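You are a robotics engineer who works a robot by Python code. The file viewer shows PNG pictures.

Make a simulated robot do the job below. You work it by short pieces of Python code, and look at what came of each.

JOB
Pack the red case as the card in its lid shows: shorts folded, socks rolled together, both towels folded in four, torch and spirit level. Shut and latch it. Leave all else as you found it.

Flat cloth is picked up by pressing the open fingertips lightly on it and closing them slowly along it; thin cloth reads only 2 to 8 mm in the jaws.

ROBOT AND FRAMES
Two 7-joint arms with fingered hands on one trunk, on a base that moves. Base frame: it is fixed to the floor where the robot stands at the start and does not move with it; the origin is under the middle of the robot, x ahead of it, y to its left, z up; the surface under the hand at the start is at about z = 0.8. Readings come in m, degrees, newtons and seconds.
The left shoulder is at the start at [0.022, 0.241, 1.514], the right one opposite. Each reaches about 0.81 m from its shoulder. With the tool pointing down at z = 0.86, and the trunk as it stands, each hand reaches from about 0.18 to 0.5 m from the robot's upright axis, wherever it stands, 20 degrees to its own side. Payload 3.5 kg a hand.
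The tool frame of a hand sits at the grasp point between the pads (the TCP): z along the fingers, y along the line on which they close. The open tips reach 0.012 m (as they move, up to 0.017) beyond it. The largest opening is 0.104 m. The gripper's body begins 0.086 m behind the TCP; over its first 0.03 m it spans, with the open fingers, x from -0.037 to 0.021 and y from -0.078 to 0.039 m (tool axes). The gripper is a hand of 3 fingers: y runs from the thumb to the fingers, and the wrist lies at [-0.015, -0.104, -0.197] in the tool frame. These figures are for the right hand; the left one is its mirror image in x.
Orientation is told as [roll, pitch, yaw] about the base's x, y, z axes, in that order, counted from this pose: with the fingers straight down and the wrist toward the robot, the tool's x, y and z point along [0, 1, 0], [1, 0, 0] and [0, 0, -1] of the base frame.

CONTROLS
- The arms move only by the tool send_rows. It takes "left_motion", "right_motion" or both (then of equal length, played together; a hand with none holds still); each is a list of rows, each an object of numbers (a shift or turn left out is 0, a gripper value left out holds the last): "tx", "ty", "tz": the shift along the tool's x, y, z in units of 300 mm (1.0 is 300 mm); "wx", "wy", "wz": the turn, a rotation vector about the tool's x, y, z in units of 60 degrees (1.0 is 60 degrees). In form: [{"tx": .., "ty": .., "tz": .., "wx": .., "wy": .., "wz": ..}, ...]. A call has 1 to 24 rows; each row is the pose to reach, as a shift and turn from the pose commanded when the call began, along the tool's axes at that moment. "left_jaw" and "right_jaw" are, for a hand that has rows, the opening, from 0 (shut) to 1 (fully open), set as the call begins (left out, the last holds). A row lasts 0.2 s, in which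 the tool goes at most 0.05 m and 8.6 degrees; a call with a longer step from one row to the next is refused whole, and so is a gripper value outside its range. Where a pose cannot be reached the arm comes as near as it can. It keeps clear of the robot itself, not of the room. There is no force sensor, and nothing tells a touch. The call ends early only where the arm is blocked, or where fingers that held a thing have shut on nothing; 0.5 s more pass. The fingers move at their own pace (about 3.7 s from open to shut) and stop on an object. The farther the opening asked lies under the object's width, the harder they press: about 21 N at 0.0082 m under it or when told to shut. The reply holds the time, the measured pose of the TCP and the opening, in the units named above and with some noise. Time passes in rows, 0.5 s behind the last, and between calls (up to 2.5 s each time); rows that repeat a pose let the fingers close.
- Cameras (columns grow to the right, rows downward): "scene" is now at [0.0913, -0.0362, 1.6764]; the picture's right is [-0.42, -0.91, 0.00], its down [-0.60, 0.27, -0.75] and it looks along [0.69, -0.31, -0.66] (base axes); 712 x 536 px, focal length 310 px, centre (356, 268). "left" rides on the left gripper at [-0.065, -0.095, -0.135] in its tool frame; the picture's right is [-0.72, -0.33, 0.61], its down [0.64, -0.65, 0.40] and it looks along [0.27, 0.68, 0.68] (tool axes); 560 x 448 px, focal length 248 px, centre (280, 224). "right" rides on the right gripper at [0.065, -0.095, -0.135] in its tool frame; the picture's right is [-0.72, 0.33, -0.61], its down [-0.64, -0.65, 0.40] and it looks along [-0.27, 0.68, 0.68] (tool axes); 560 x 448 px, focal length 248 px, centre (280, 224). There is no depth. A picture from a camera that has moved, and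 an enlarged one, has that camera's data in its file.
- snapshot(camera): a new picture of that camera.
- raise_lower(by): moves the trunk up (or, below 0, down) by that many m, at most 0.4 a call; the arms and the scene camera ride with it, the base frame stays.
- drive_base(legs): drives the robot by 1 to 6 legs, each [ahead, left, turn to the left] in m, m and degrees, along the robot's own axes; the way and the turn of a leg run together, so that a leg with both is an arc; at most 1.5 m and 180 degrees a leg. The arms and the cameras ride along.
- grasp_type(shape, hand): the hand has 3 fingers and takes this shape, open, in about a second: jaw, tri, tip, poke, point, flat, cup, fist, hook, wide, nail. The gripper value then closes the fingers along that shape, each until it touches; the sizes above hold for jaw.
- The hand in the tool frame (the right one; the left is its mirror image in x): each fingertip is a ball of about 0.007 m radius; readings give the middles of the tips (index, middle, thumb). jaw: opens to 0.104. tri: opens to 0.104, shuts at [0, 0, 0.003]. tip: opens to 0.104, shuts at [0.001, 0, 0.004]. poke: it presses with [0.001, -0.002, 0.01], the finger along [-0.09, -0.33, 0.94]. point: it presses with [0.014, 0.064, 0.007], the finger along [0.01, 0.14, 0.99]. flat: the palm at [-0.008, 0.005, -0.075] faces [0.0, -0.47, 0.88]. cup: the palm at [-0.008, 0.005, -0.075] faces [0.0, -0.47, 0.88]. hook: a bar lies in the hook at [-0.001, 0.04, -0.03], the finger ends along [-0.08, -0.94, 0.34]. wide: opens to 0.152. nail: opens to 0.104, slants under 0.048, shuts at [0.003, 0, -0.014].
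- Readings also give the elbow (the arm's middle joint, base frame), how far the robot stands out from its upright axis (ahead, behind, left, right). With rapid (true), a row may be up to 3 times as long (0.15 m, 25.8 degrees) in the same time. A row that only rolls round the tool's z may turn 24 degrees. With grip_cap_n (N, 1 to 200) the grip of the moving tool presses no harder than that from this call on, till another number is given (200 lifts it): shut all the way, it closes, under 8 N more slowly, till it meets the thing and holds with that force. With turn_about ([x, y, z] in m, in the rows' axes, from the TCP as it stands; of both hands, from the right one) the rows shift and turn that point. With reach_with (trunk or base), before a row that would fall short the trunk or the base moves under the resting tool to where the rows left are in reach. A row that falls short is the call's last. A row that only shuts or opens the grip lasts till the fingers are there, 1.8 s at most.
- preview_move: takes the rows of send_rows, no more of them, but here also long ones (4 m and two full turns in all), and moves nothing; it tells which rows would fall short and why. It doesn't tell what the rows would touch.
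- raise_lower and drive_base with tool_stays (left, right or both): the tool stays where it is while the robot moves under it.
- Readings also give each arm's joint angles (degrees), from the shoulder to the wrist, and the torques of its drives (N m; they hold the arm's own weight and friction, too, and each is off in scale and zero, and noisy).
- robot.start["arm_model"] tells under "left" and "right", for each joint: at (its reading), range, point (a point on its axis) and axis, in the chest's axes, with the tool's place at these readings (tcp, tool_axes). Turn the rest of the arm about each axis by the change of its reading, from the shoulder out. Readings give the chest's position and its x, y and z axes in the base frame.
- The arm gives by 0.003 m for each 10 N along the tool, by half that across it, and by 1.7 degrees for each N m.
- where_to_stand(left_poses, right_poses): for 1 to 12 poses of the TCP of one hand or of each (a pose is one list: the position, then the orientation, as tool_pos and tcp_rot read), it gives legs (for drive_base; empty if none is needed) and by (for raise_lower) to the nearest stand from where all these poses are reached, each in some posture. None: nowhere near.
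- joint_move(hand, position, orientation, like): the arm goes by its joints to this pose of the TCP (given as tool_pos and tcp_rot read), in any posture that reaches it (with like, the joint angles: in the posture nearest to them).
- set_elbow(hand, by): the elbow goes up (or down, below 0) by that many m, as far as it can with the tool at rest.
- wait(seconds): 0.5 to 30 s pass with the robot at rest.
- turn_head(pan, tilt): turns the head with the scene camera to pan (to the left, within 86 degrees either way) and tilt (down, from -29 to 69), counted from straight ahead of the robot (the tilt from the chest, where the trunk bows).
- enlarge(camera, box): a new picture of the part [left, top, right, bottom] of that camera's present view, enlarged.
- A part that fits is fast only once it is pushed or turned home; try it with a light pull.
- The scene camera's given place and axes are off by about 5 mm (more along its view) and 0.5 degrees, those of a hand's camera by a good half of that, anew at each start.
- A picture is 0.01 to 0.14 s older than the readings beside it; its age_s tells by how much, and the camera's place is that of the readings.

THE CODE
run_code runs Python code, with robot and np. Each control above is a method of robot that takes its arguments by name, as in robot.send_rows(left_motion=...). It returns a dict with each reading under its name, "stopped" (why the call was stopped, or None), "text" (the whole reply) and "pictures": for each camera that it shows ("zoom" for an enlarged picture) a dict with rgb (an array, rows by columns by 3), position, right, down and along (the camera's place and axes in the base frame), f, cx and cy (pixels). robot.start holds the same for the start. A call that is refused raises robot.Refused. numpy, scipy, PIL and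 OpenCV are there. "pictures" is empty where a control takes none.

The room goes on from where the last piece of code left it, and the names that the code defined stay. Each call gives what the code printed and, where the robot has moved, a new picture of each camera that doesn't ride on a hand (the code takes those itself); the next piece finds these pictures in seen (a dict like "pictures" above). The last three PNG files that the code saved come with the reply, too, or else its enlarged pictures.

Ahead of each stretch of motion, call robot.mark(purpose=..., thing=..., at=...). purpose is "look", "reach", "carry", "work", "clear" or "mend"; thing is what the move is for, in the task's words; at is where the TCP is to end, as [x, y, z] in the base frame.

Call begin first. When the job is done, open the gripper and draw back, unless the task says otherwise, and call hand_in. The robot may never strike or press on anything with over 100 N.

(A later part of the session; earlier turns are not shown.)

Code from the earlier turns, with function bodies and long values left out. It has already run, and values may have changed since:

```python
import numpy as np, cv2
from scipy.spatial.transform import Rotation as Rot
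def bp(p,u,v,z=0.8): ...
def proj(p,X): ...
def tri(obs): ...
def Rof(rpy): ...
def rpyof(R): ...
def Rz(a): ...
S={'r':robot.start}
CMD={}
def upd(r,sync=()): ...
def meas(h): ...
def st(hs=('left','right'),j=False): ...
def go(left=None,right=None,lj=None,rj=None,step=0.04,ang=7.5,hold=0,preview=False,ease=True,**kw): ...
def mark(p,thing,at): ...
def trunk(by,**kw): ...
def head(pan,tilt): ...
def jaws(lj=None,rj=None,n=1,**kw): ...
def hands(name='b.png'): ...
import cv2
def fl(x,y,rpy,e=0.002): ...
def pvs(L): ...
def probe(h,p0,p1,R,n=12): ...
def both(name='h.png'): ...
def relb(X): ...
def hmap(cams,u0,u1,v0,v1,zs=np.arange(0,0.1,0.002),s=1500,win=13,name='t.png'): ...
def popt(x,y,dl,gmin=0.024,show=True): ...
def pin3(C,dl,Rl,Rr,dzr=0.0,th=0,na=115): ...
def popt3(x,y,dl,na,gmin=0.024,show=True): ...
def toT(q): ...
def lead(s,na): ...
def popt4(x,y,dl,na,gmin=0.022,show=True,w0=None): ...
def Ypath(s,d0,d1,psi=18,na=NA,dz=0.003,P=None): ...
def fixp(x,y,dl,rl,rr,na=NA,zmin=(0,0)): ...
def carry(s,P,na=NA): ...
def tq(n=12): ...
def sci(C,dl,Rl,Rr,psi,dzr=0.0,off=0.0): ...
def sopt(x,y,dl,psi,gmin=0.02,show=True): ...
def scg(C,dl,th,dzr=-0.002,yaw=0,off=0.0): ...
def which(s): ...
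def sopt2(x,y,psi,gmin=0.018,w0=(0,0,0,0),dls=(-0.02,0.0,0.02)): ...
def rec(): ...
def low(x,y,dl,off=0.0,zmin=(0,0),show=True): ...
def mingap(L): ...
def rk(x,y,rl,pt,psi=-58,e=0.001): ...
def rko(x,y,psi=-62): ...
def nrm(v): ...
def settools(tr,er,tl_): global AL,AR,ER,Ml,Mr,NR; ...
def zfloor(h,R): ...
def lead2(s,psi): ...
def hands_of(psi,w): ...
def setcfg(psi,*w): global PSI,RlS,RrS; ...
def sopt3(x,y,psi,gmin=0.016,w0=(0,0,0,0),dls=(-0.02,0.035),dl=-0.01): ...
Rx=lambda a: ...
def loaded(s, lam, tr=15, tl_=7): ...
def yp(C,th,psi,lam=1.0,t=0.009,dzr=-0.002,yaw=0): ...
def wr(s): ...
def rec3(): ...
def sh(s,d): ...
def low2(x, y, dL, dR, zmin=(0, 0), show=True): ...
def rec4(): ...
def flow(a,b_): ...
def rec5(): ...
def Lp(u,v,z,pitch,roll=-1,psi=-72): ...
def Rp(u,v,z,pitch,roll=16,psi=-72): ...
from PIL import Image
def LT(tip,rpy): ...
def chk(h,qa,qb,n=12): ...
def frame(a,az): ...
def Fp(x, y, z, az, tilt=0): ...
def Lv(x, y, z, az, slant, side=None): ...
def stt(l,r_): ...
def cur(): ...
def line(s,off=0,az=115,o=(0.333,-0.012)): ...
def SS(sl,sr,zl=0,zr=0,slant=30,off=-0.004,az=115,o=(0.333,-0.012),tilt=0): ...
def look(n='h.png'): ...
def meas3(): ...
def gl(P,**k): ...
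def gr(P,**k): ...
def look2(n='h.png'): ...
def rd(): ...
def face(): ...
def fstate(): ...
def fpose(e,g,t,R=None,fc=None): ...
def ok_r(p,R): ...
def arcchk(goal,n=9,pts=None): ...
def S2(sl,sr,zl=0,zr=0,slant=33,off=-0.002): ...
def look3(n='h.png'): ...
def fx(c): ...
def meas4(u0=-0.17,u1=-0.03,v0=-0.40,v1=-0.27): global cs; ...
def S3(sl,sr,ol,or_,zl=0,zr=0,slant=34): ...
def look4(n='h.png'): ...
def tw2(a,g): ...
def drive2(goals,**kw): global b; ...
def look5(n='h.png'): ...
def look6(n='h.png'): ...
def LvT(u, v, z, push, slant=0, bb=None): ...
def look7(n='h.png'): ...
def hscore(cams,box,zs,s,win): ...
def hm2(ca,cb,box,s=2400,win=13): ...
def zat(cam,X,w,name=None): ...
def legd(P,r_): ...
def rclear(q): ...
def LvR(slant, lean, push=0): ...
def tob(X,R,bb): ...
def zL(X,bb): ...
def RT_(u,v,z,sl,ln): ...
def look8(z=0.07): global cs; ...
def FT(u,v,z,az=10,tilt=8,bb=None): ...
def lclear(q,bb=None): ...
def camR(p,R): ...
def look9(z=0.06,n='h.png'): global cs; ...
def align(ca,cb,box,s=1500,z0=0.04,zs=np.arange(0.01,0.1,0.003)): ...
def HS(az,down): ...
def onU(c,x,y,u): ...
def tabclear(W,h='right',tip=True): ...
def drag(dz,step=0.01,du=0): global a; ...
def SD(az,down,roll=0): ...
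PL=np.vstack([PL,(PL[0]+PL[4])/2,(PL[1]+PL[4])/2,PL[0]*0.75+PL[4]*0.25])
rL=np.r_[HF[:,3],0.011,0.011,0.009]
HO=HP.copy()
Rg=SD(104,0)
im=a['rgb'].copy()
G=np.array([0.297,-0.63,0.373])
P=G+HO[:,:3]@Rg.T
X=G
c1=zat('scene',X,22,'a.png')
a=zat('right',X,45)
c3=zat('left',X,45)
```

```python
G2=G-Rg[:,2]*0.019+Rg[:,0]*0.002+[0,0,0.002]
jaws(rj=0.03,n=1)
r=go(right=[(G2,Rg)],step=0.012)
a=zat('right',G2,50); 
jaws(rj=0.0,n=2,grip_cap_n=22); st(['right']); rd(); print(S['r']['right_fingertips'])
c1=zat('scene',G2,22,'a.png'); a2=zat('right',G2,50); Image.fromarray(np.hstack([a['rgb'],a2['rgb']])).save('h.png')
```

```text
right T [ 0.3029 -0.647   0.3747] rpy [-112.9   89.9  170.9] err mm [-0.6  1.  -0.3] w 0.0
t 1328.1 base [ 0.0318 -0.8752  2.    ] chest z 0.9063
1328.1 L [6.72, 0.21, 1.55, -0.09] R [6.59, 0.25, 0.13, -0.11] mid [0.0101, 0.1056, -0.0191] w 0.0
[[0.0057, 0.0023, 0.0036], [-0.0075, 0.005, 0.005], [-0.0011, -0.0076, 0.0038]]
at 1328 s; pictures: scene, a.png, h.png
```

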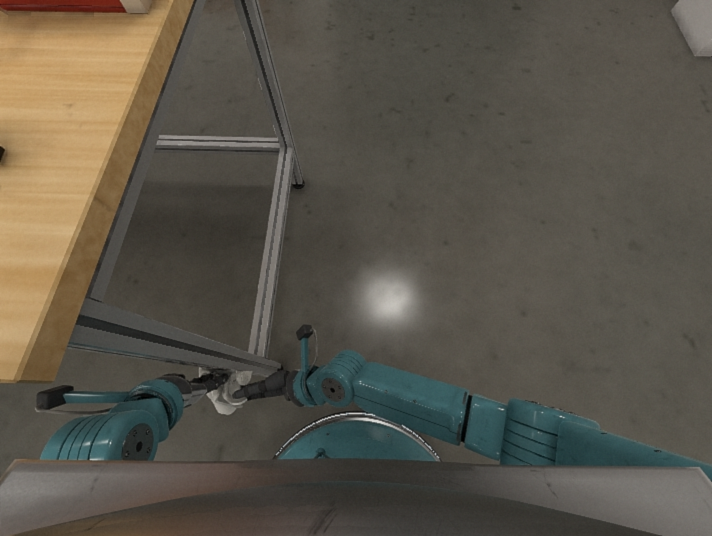

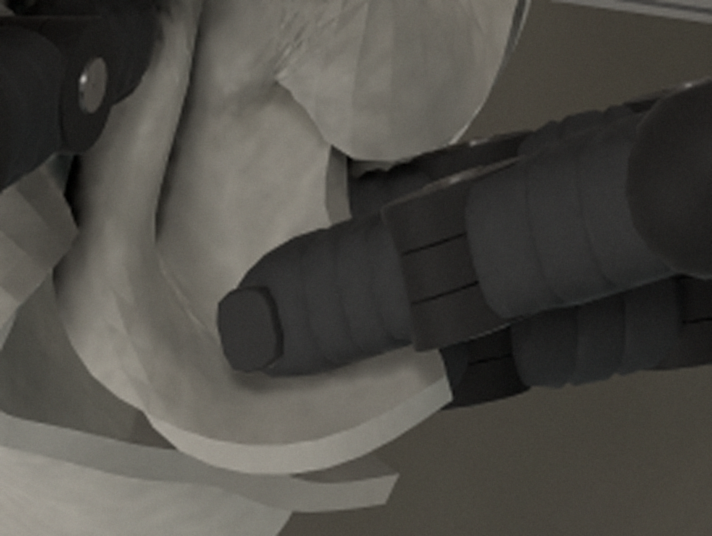

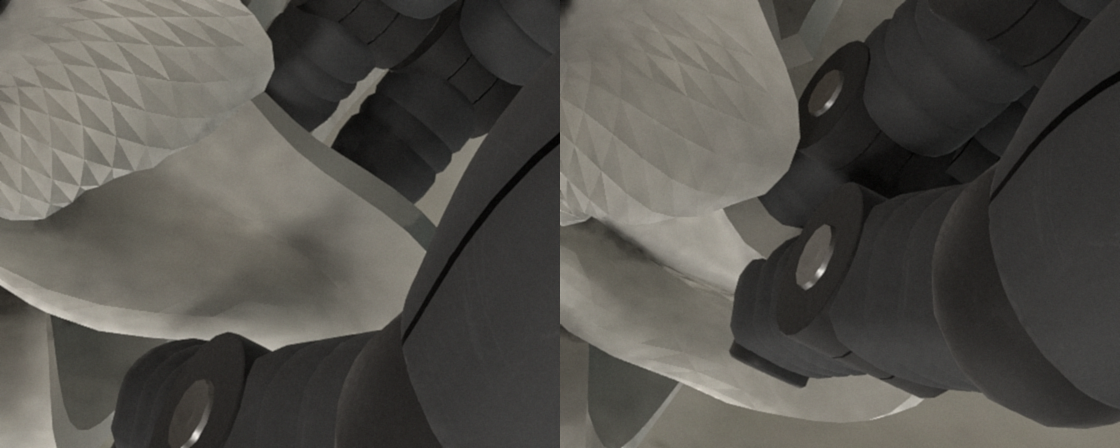

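```python
G3=G2+np.array([-0.009,-0.008,-0.003])
r=go(right=[(G3,Rg)],step=0.006); st(); rd(); print(S['r']['right_fingertips'])
c1=zat('scene',G3,22,'a.png'); a3=zat('right',G3,50); Image.fromarray(np.hstack([a2['rgb'],a3['rgb']])).save('h.png')
```

```text
left T [ 0.3901 -0.6062  0.4891] rpy [   0.5   65.9 -177.7] err mm [-2.  0. -1.] w 0.096
right T [ 0.2944 -0.655   0.3717] rpy [-138.6   89.9  145.1] err mm [-0.1  0.9 -0.3] w 0.0
t 1329.5 base [ 0.0318 -0.8752  2.    ] chest z 0.9063
1329.5 L [7.4, 0.23, 1.67, -0.08] R [6.28, 0.21, -0.15, -0.15] mid [0.0107, 0.1074, -0.0202] w 0.0
[[0.0057, 0.0023, 0.0036], [-0.0075, 0.005, 0.005], [-0.0011, -0.0076, 0.0038]]
at 1330 s; pictures: scene, a.png, h.png
```

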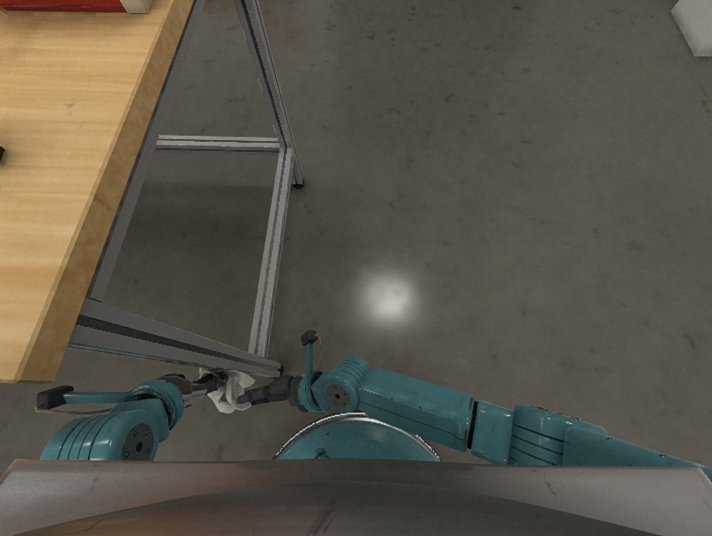

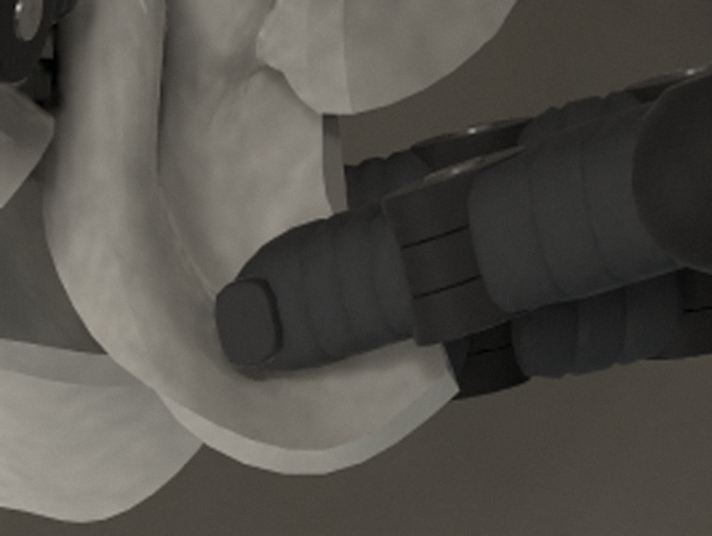

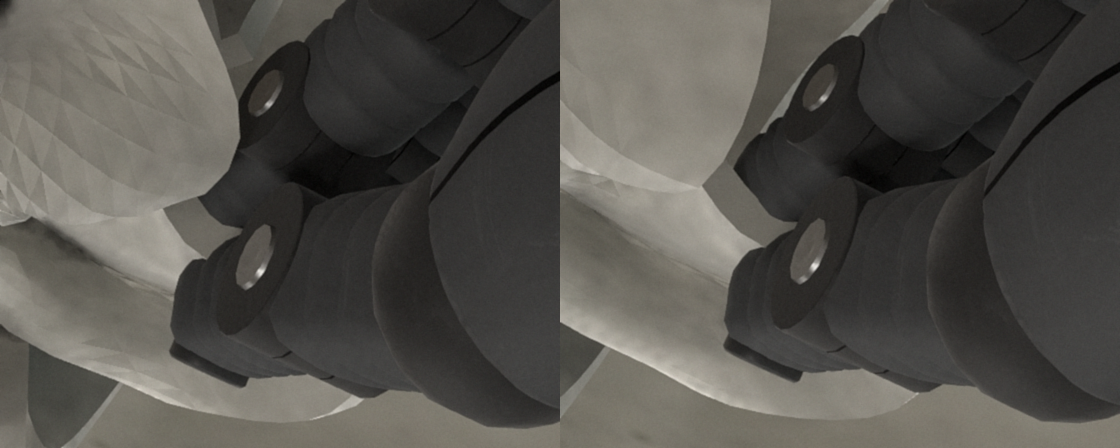

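```python
pl,Rl=CMD['left']
W=[(pl+[-0.03,0.008,-0.002],Rl),(pl+[-0.05,0.10,-0.02],Rz(-20)@Rl)]
t=go(left=W,preview=True); print(t)
mark('clear','white towel',W[-1][0])
if 'every' in t:
    r=go(left=W,step=0.02); st(j=True); rd(); print(S['r']['right_fingertips'])
    c1=zat('scene',G3+[0,0,-0.1],70,'a.png'); hands('h.png')
```

```text
every row is in reach
left T [ 0.3423 -0.5055  0.4697] rpy [  0.4  66.9 162.1] err mm [ 0.3  0.7 -0.4] w 0.0
   q [-42.4, 24.9, 23.0, 130.5, 49.6, -37.8, 149.7] tq [-4.85, 1.62, 2.53, 3.84, 0.0, 0.29, -0.03] elbow [-0.0367 -0.4979  0.783 ]
right T [ 0.294  -0.6551  0.3714] rpy [ -91.7   89.9 -167.9] err mm [-0.6  0.8 -0.6] w 0.0
   q [32.9, 2.7, -75.2, 71.8, 54.8, -30.6, 116.9] tq [3.0, -7.65, 0.44, 6.6, 0.29, 0.28, -0.09] elbow [ 0.2587 -1.0932  0.596 ]
t 1333.7 base [ 0.0318 -0.8752  2.    ] chest z 0.9066
1333.7 L [3.84, 0.0, 0.29, -0.03] R [6.6, 0.29, 0.28, -0.09] mid [0.0116, 0.1066, -0.0188] w 0.0
[[0.0064, 0.0039, 0.0038], [-0.0075, 0.005, 0.005], [-0.0011, -0.0076, 0.0038]]
at 1334 s; pictures: scene, a.png, h.png
```

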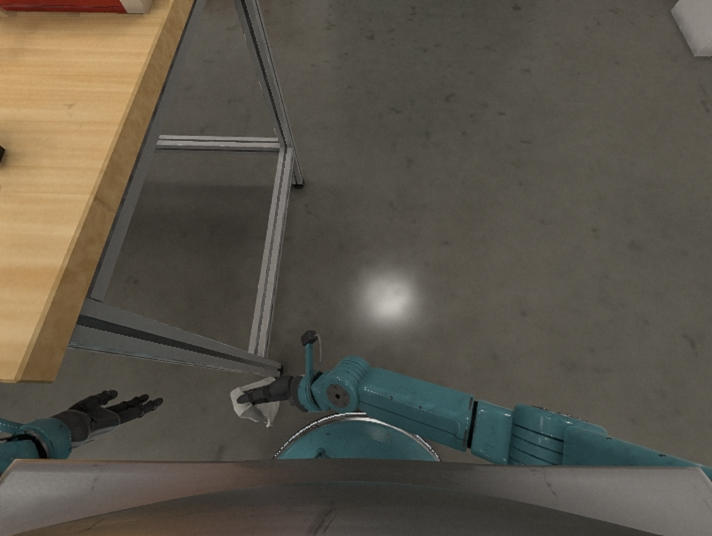

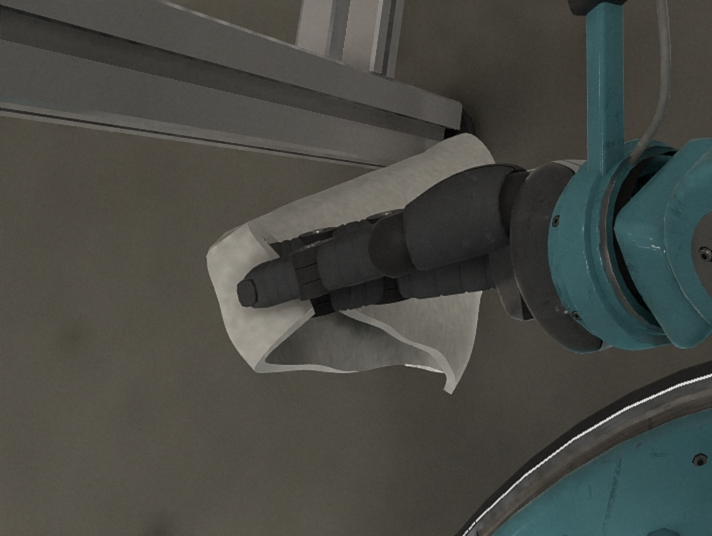

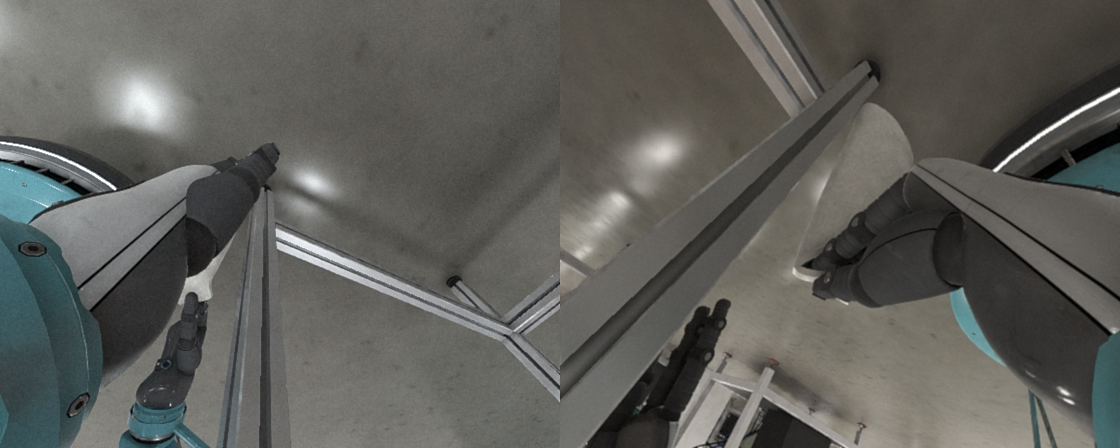

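```python
mark('mend','white towel',[0.45,-0.3,1.1])
drive2([(-0.19,-0.86,1),(-0.19,-0.22,0)])
r=robot.grasp_type(shape='jaw',hand='left'); upd(r)
trunk(0.305); print(S['r']['right_fingertips']); st(j=True)
```

```text
left T [0.1266 0.1379 0.4695] rpy [  0.5  66.8 161.1] err mm [0. 0. 0.] w 0.0
right T [ 0.0751 -0.0103  0.3716] rpy [ -68.6   89.9 -145.9] err mm [0. 0. 0.] w 0.0
t 1338.7 base [-0.1862 -0.2232  0.7   ] chest z 0.9066
left T [0.1265 0.137  0.7747] rpy [  0.3  66.8 160.9] err mm [0. 0. 0.] w 0.0945
right T [ 0.0751 -0.0114  0.6763] rpy [ -80.7   89.9 -158.1] err mm [0. 0. 0.] w 0.0
t 1344.0 base [-0.1865 -0.227   0.7   ] chest z 1.2112
[]
[[0.0064, 0.0039, 0.0038], [-0.0075, 0.005, 0.005], [-0.0011, -0.0076, 0.0038]]
left T [0.1265 0.137  0.7747] rpy [  0.3  66.8 160.9] err mm [0. 0. 0.] w 0.0945
   q [-26.1, 7.7, 28.0, 123.8, 39.9, -72.7, 139.8] tq [-1.2, 3.29, 1.95, 5.27, 0.26, 0.31, -0.02] elbow [-0.2715  0.0695  0.946 ]
right T [ 0.0751 -0.0114  0.6763] rpy [ -80.7   89.9 -158.1] err mm [0. 0. 0.] w 0.0
   q [32.4, -3.4, -83.5, 50.8, 94.7, -29.5, 94.9] tq [9.5, -7.25, 2.32, 5.67, 0.24, 0.12, -0.04] elbow [ 0.0058 -0.4158  0.939 ]
t 1344.0 base [-0.1865 -0.227   0.7   ] chest z 1.2112
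at 1344 s; pictures: scene
```

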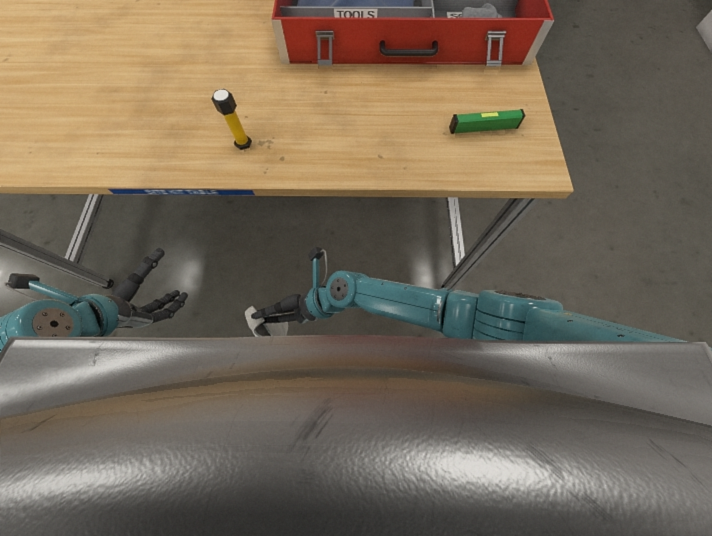

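```python
pr,Rr=CMD['right']; pl,Rl=CMD['left']
Rd=Rof([0,-20,45]); mid=Rot.from_matrix(np.stack([Rr,Rd])).mean().as_matrix()
WR=[(np.array([0.17,-0.16,0.82]),mid),(np.array([0.23,-0.27,1.02]),Rd),(np.array([0.27,-0.3,1.17]),Rof([0,-35,15])),(np.array([0.46,-0.3,1.17]),Rof([0,-35,0]))]
Re=Rof([0,-45,-10]); m1=Rof([0,30,110]); m2=Rof([0,-5,50])
WLf=[(np.array([0.14,0.2,0.84]),m1),(np.array([0.17,0.2,0.92]),m2),(np.array([0.22,0.12,1.0]),Rof([0,-35,5])),(np.array([0.24,0.0,1.0]),Re)]
print(go(right=WR,preview=True)); print(go(left=WLf,preview=True)); print(tabclear(WR,'right',False),tabclear(WLf,'left',False))
```

```text
every row is in reach
left hand would fall short: row 17, 18, 19, 20, 21, 22, 23, 24 (row 17: joint 4 at its end (1 is at the shoulder); short by 0.008 m and 3.0 degrees; the last pose is in reach with the trunk moved by 0.05 m; with reach_with the robot looks for a place from which the rows are in reach)
0.07749481906401338 0.15431046394036652
at 1346 s; pictures: scene
```

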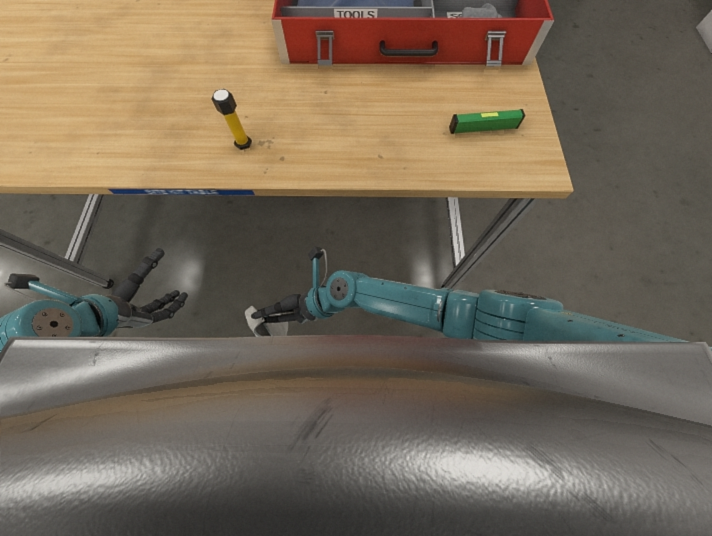

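```python
WLf=[(np.array([0.15,0.2,0.84]),m1),(np.array([0.21,0.24,0.94]),m2),(np.array([0.3,0.16,1.03]),Rof([0,-25,5])),(np.array([0.35,-0.04,1.03]),Rof([0,-30,-25]))]
t=go(left=WLf,right=WR,preview=True,step=0.045,ang=8.3); print(t,tabclear(WLf,'left',False))
if 'every' in t:
    r=go(left=WLf,right=WR,step=0.045,ang=8.3,lj=0.06); head(-5,45); st(j=True); print(S['r']['right_fingertips'])
    X=np.array([0.46,-0.3,1.0]); c1=zat('scene',X,130,'a.png'); c3=zat('left',X,170,'b.png')
```

```text
left hand would fall short: row 23 (row 23: joint 6, 7 at its end (1 is at the shoulder); short by 0.052 m and 206.0 degrees; another posture of the arm reaches the last pose; with reach_with the robot looks for a place from which the rows are in reach) 0.1376797420118862
at 1348 s; pictures: scene
```

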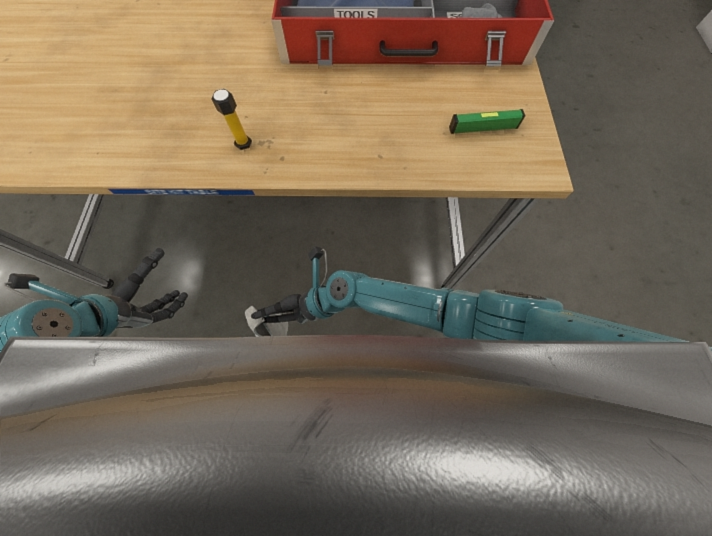

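```python
t=go(left=WLf[:2],right=WR[:2],preview=True,step=0.045,ang=8.3); print(t)
if 'every' in t:
    r=go(left=WLf[:2],right=WR[:2],step=0.045,ang=8.3,lj=0.06)
    t=go(left=WLf[2:],right=WR[2:],preview=True,step=0.045,ang=8.3); print(t)
    if 'every' in t:
        r=go(left=WLf[2:],right=WR[2:],step=0.035,ang=8.3); head(-5,45)
    st(j=True); print(S['r']['right_fingertips'])
    X=np.array([0.46,-0.3,1.0]); c1=zat('scene',X,130,'a.png'); c3=zat('left',X,170,'b.png')
```

```text
every row is in reach
every row is in reach
left T [ 0.3501 -0.0386  1.0299] rpy [ -0.2 -29.8 -24.7] err mm [ 0.1  1.4 -0.1] w 0.0603
   q [41.4, 51.1, -34.3, 124.2, 35.0, -52.2, 31.8] tq [8.82, 4.75, 5.08, 2.48, -0.26, 0.74, 0.03] elbow [0.0013 0.2428 1.055 ]
right T [ 0.4611 -0.2989  1.17  ] rpy [ -0.  -35.1  -0.1] err mm [1.1 1.1 0. ] w 0.0
   q [110.1, 26.7, -94.9, 99.4, 30.1, -73.3, 85.4] tq [18.0, -0.53, 8.42, -1.01, -0.63, 0.03, 0.05] elbow [ 0.1524 -0.5708  1.27  ]
t 1360.3 base [-0.1866 -0.227   0.7   ] chest z 1.2109
[[0.0075, 0.0025, 0.0039], [-0.0075, 0.005, 0.005], [-0.0011, -0.0077, 0.0043]]
at 1361 s; pictures: scene, a.png, b.png
```

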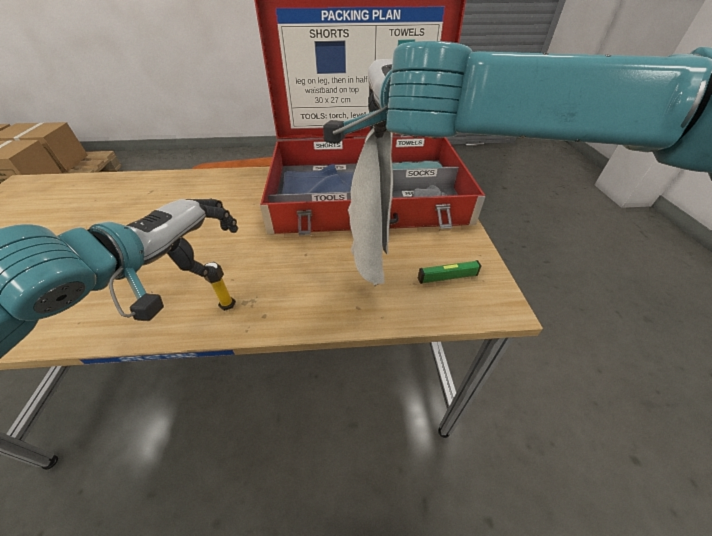

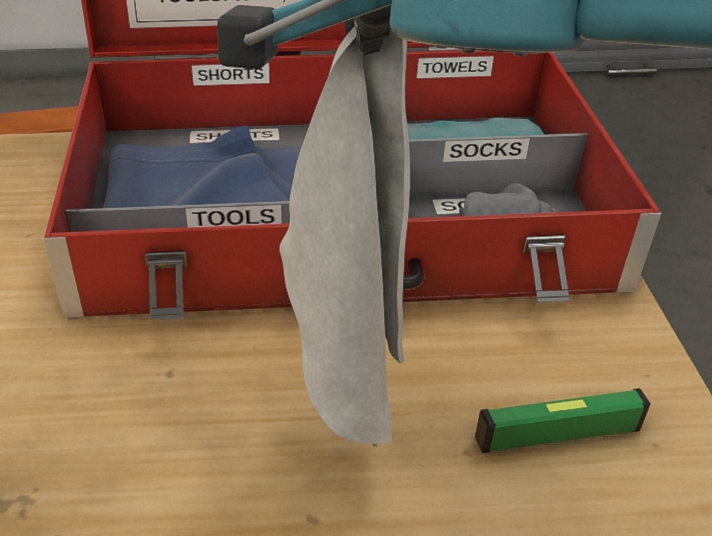

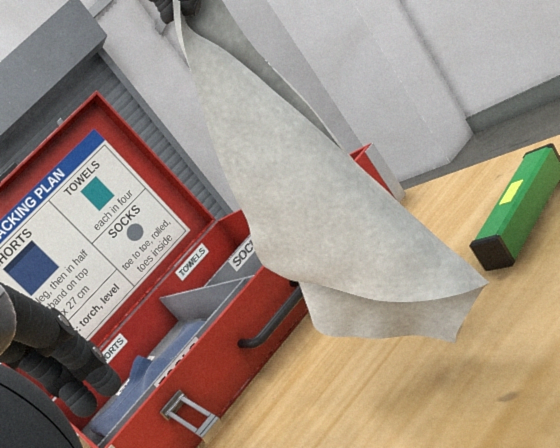

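```python
A,e=tri([(c1,391,442),(c3,487,284)]); print('A',A,e)
print('bottom',tri([(c1,375,446),(c3,456,341)]))
print('left tip',tri([(c1,280,250),(c3,262,262)]))
# match points along the lower edge and the upper edge by epipolar search
def edge_match(pa,poly,ca,cb):
    P=np.array(poly,float); pts=np.vstack([P[i]+(P[i+1]-P[i])*t for i in range(len(P)-1) for t in np.linspace(0,1,20)])
    res=[tri([(ca,*pa),(cb,*q)]) for q in pts]; return min(res,key=lambda r:np.abs(np.array(r[1])).sum())
for pa in ((455,296),(420,302),(370,299)): print(edge_match(pa,[(391,442),(360,442),(340,436),(320,415),(305,380),(298,320)],c3,c1))
for pa in ((440,243),(390,195)): print(edge_match(pa,[(391,442),(386,350),(378,220),(370,100)],c3,c1))
```

```text
A [ 0.4148 -0.328   0.8605] [array([0.3, 4.8]), array([-5.7, -1.9])]
bottom (array([ 0.4619, -0.3242,  0.8018]), [array([0.2, 6.9]), array([-7.3, -3.1])])
left tip (array([ 0.5053, -0.2488,  0.9803]), [array([3.2, 8.2]), array([-7.4, -1.9])])
(array([ 0.4089, -0.2935,  0.8782]), [array([-0., -0.]), array([0., 0.])])
(array([ 0.4177, -0.2745,  0.8918]), [array([-0.1, -0. ]), array([0. , 0.1])])
(array([ 0.4405, -0.2619,  0.9105]), [array([-0.3, -0.1]), array([0.1, 0.3])])
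(array([ 0.4217, -0.3236,  0.9073]), [array([-0.1, -0. ]), array([0. , 0.1])])
(array([ 0.4294, -0.3184,  0.9624]), [array([-0.1, -0. ]), array([0. , 0.1])])
at 1361 s; pictures: none, as the robot has not moved
```

```python
c1=zat('scene',X,130); c3=zat('left',X,170); a=zat('right',X,200); c1b=zat('scene',X,130); c3b=zat('left',X,170)
Image.fromarray(np.hstack([c1['rgb'],c1b['rgb']])).save('a.png'); Image.fromarray(np.hstack([c3['rgb'],c3b['rgb'],a['rgb']])).save('h.png')
G=meas('right')[0]; print(c1['position'],c3['position'])
for z in (0.86,0.9,0.93,0.96):
    P=bp(c1,391,442,z); print(P,np.linalg.norm(P-G).round(3),proj(c3,P))
```

```text
[-0.0356 -0.2328  1.3556] [ 0.1857 -0.0325  1.1021]
[ 0.4204 -0.3285  0.86  ] 0.314 [473.686  283.0151]
[ 0.3836 -0.3208  0.9   ] 0.282 [502.6272 241.259 ]
[ 0.356 -0.315  0.93 ] 0.262 [531.4937 199.6109]
[ 0.3284 -0.3092  0.96  ] 0.249 [569.8665 144.2471]
at 1363 s; pictures: a.png, h.png
```

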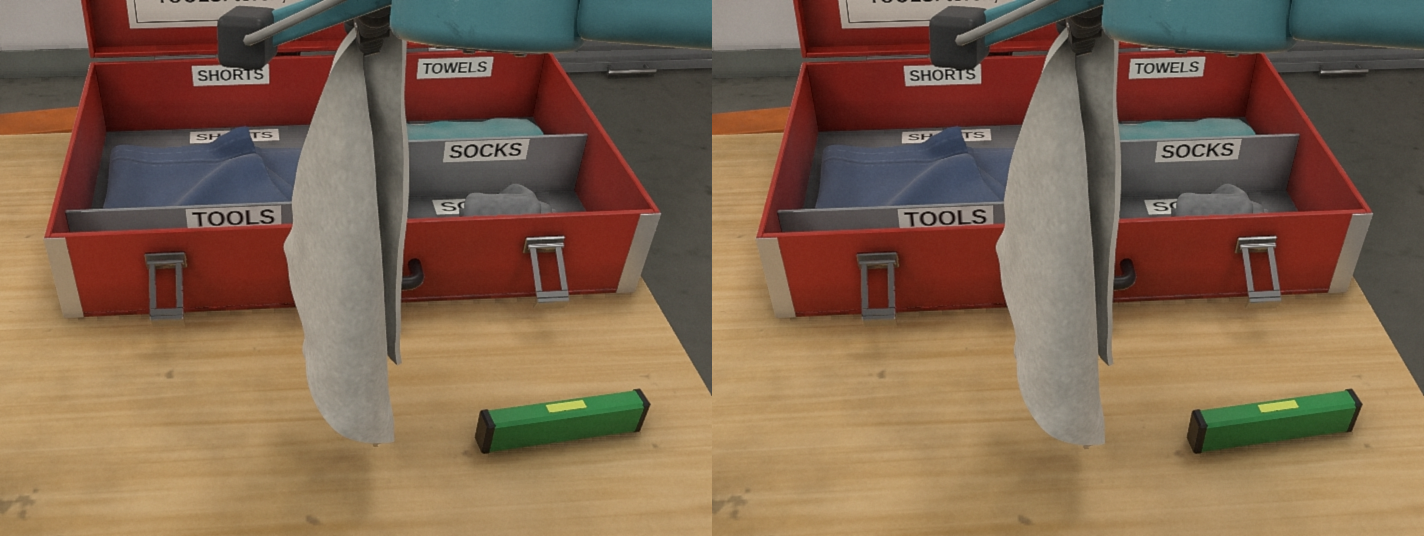

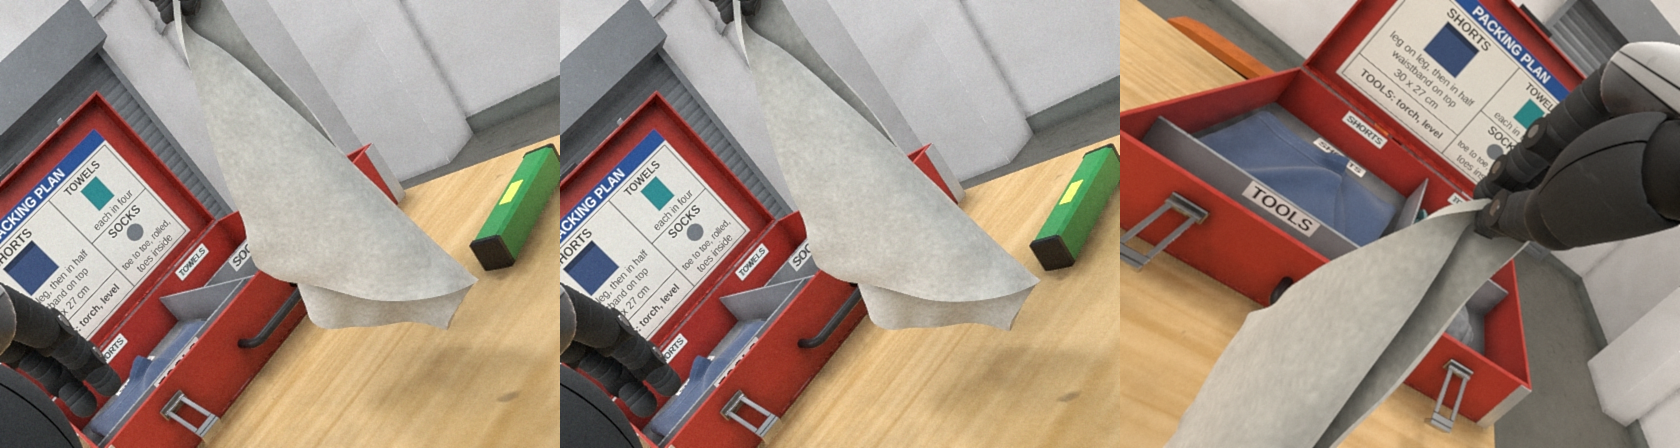

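```python
import inspect
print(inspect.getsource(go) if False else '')
r=robot.snapshot(camera='scene')
print(r['text'][:1500])
zat('scene',(0.46,-0.30,1.0),90,'a.png')
hands('b.png')
```

```text
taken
at 1365 s; pictures: a.png, b.png
```

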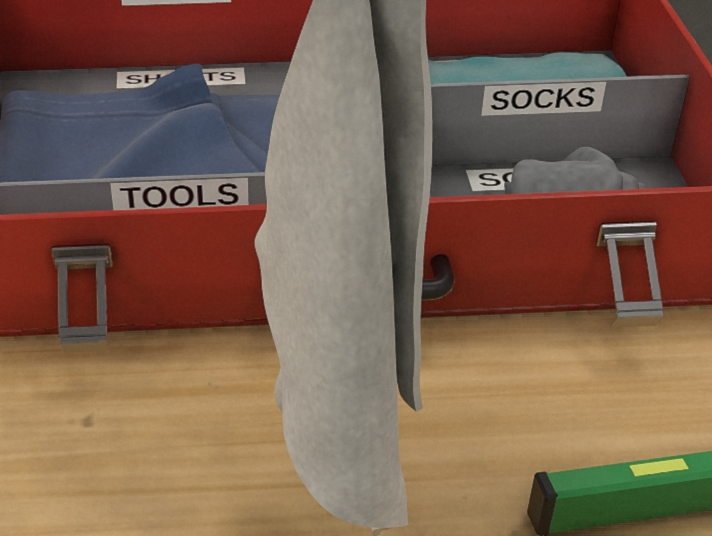

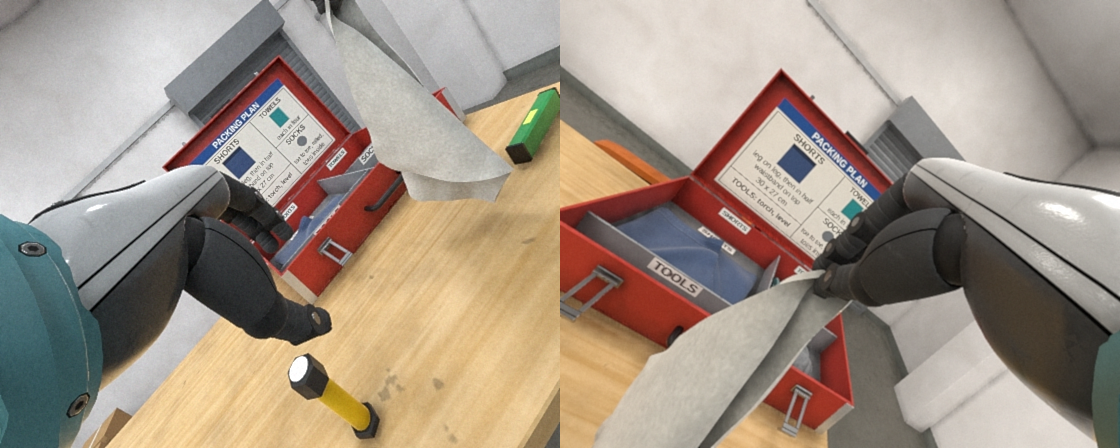

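```python
import inspect
c1=zat('scene',(0.46,-0.30,0.98),150,'a.png')
c2=zat('left',(0.46,-0.30,0.98),130,'b.png')
c3=zat('right',(0.46,-0.30,0.95),150,'c.png')
print(c1 if not isinstance(c1,dict) else {k:v for k,v in c1.items() if k!='rgb'})
```

```text
<lambda> (p, z)
{'position': array([-0.0356, -0.2328,  1.3556]), 'right': array([-0.0637, -0.998 , -0.0011]), 'down': array([-0.7045,  0.0458, -0.7082]), 'along': array([ 0.7068, -0.0443, -0.706 ]), 'f': 736.1, 'cx': 313.3, 'cy': 372.4, 'age_s': 0.118, 'cam': 'scene'}
at 1365 s; pictures: a.png, b.png, c.png
```

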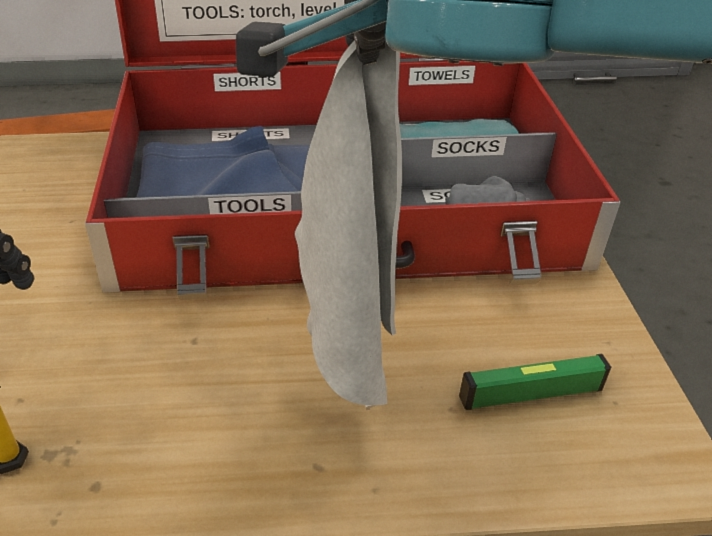

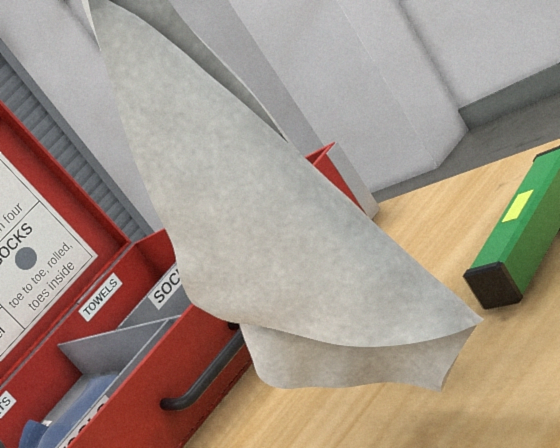

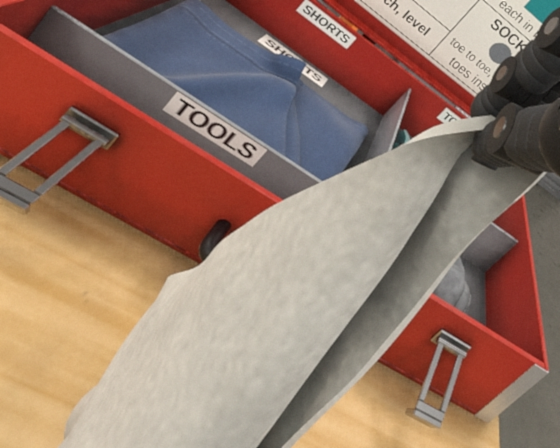

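```python
print(tri([(c1,386,403),(c2,482,322)]))
print(tri([(c1,370,409),(c2,443,390)]))
print(tri([(c1,310,330),(c2,268,386)]))
print(tri([(c1,296,232),(c2,182,288),(c3,168,275)]))
print(tri([(c1,296,232),(c3,168,275)]))
print(meas('right'))
c4=zat('left',(0.46,-0.30,0.88),70,'a.png')
c5=zat('left',(0.46,-0.30,1.15),50,'b.png')
c6=zat('right',(0.46,-0.30,1.15),70,'c.png')
```

```text
(array([ 0.4127, -0.3271,  0.8629]), [array([0.1, 1.1]), array([-2. , -0.6])])
(array([ 0.451 , -0.3196,  0.8135]), [array([0.1, 0.8]), array([-1.4, -0.5])])
(array([ 0.5099, -0.2627,  0.8753]), [array([-1.1, -3.8]), array([5.5, 1.7])])
(array([ 0.5072, -0.2517,  0.9852]), [array([-0. ,  2.6]), array([-3.2, -0.8]), array([1.9, 0.6])])
(array([ 0.5023, -0.2511,  0.9912]), [array([-0.6,  0.1]), array([1.1, 0.5])])
(array([ 0.4611, -0.2989,  1.17  ]), array([[ 0.0017,  0.8181,  0.575 ],
       [ 1.    , -0.0014, -0.001 ],
       [ 0.    ,  0.575 , -0.8181]]))
at 1365 s; pictures: a.png, b.png, c.png
```

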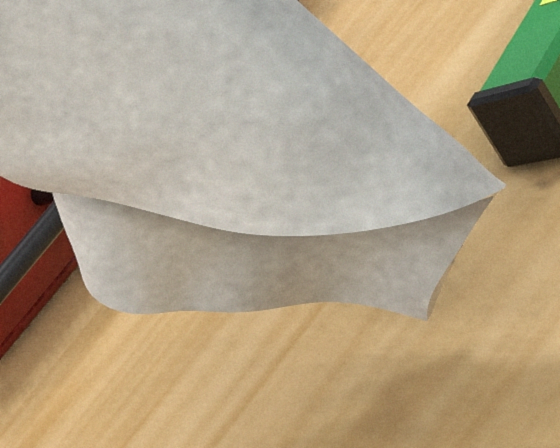

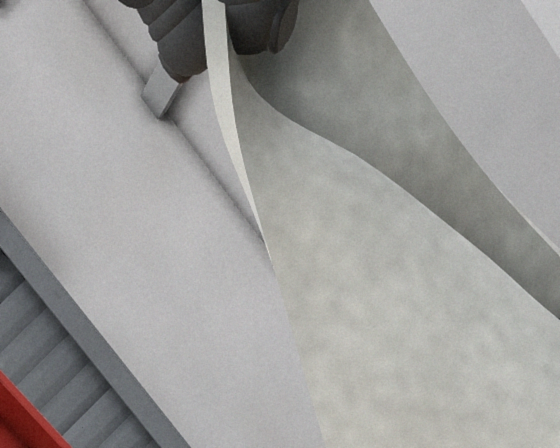

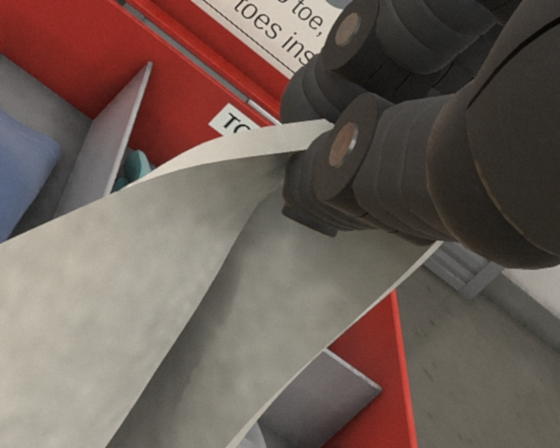

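```python
X=(0.505,-0.251,0.988)
c4=zat('scene',X,45,'a.png')
c5=zat('left',X,45,'b.png')
c6=zat('right',X,55,'c.png')
```

```text
at 1365 s; pictures: a.png, b.png, c.png
```

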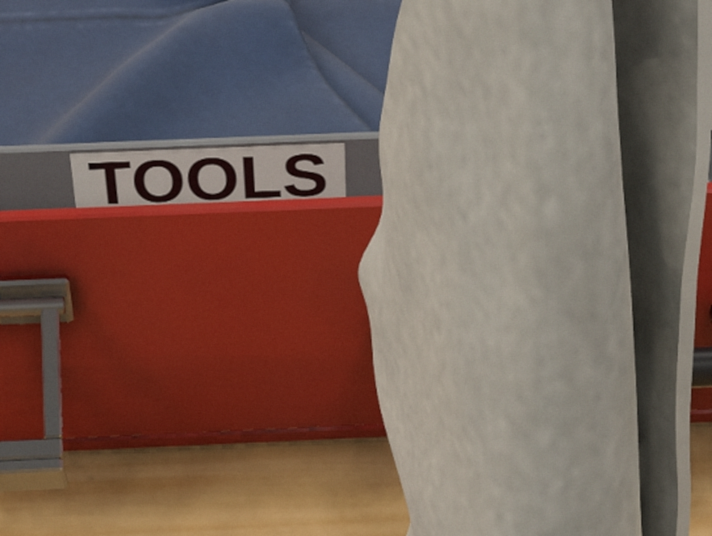

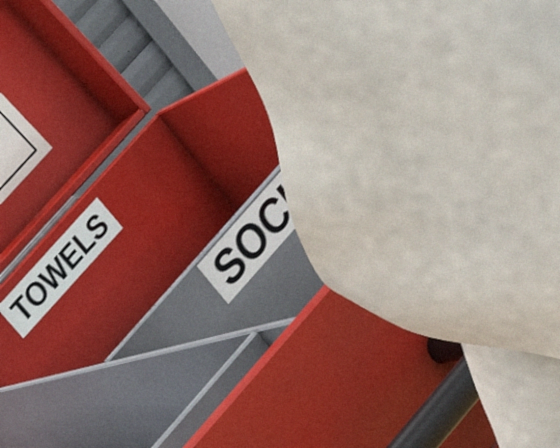

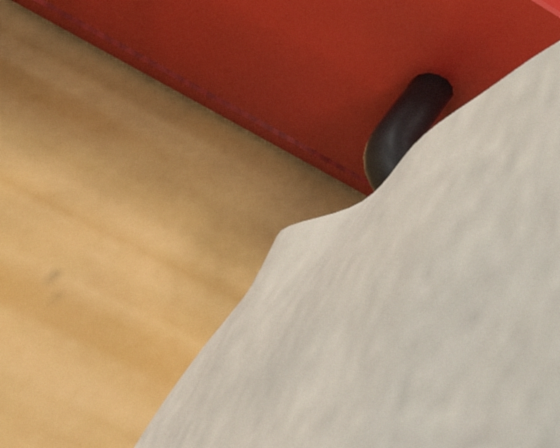

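```python
def LHS(az,down):
    # left-hand handshake: z along azimuth az (deg, from +u), pitched down; -x up
    a=np.radians(az);d=np.radians(down)
    z=np.array([np.cos(a)*np.cos(d),np.sin(a)*np.cos(d),-np.sin(d)])
    y=np.array([-np.sin(a),np.cos(a),0.0])
    x=np.cross(y,z)
    return np.c_[x,y,z]
print(LHS(-90,0))
pr,Rr=meas('right'); pl,Rl=meas('left')
R2=Rz(75)@Rr
print(rpyof(R2), rpyof(LHS(-65,25)))
print(go(left=[(np.array([0.38,-0.11,1.02]),LHS(-65,25))],right=[(np.array([0.461,-0.299,1.175]),R2)],preview=True,ang=6))
```

```text
[[ 0.  1.  0.]
 [ 0.  0. -1.]
 [-1.  0. -0.]]
[  0.  -35.1  74.9] [-65.   0.  25.]
every row is in reach
at 1365 s; pictures: scene
```

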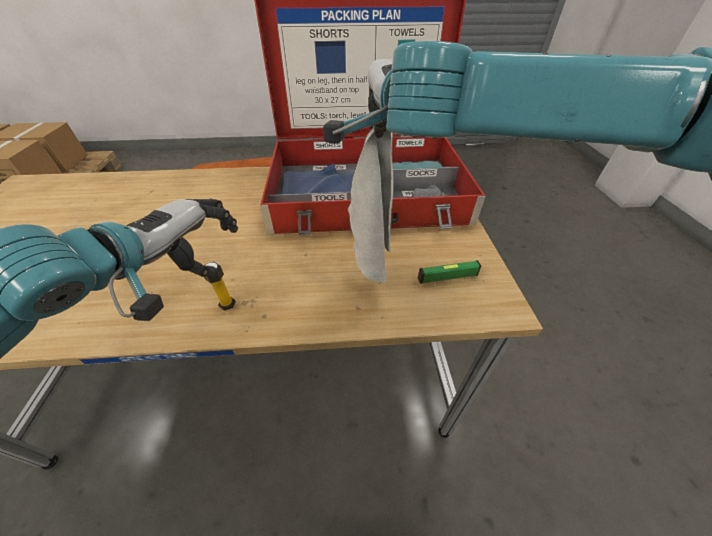

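```python
mark('reach','white towel corner',(0.38,-0.11,1.02))
go(left=[(np.array([0.38,-0.11,1.02]),LHS(-65,25))],right=[(np.array([0.461,-0.299,1.175]),R2)],ang=5.5)
st(j=True)
c1=zat('scene',(0.46,-0.30,0.98),150,'a.png')
c2=zat('left',(0.46,-0.30,0.98),150,'b.png')
c3=zat('right',(0.46,-0.30,0.95),150,'c.png')
```

```text
left T [ 0.3803 -0.1086  1.0198] rpy [-65.2   0.1  25. ] err mm [ 0.3  1.4 -0.2] w 0.0603
   q [26.4, 21.9, -17.8, 115.6, 26.9, -54.3, 79.0] tq [8.61, 2.69, 3.0, 4.91, 0.0, 0.96, -0.07] elbow [-0.0113  0.1228  0.951 ]
right T [ 0.4615 -0.298   1.1752] rpy [  0.2 -35.4  74.8] err mm [0.5 1.  0.2] w 0.0
   q [95.8, 25.2, -68.6, 47.6, 135.5, -62.3, -62.3] tq [21.62, 0.23, 6.16, 2.26, 0.61, 0.36, 0.07] elbow [ 0.1607 -0.5653  1.213 ]
t 1368.1 base [-0.1866 -0.2271  0.7   ] chest z 1.2116
at 1368 s; pictures: scene, a.png, b.png, c.png
```

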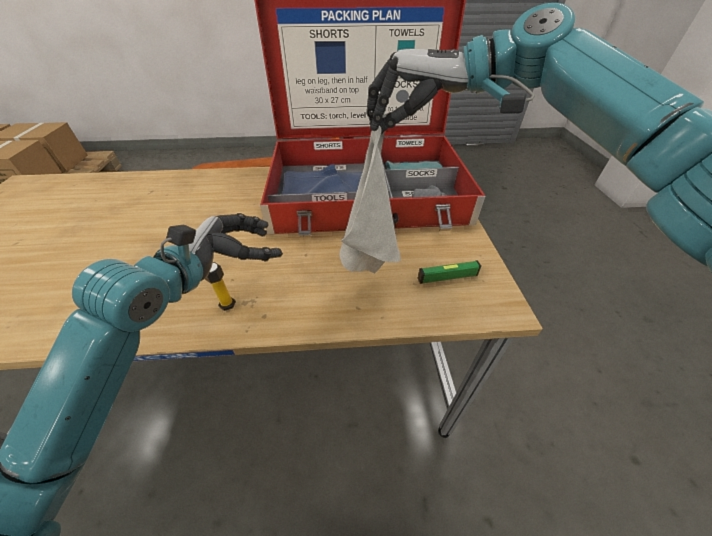

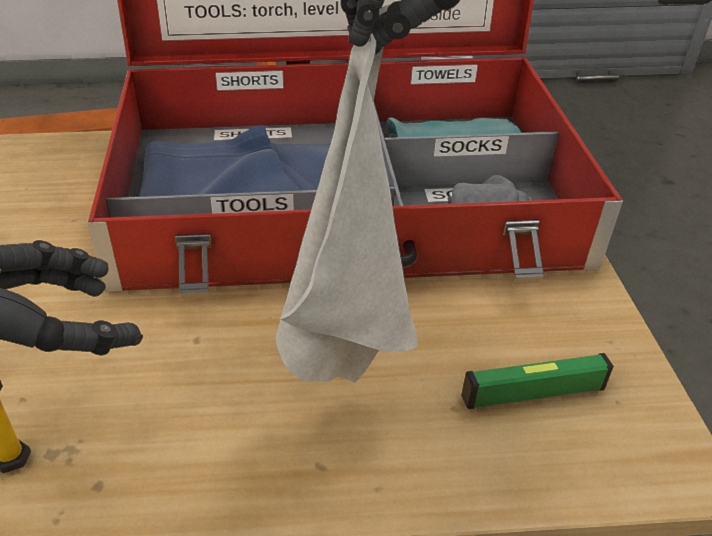

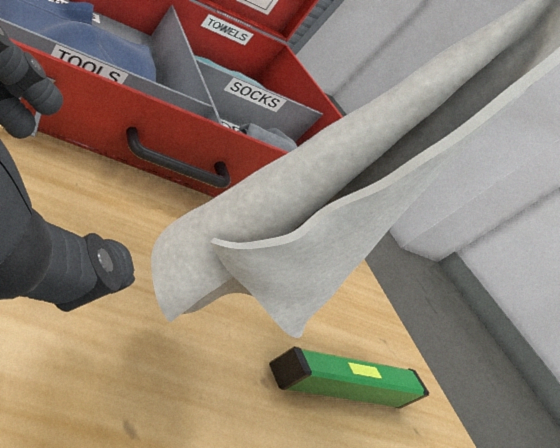

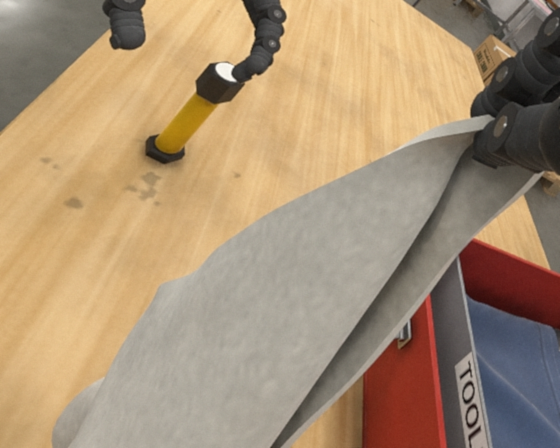

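```python
X,_=tri([(c1,282,320),(c2,212,240)]);print(X,_)
c4=zat('scene',X+np.array([0,-0.02,0.02]),60,'a.png')
c5=zat('left',X+np.array([0,-0.02,0.02]),90,'b.png')
```

```text
[ 0.4349 -0.2343  0.9552] [array([ 0.1, -5.8]), array([-2.8,  7.6])]
at 1370 s; pictures: a.png, b.png
```

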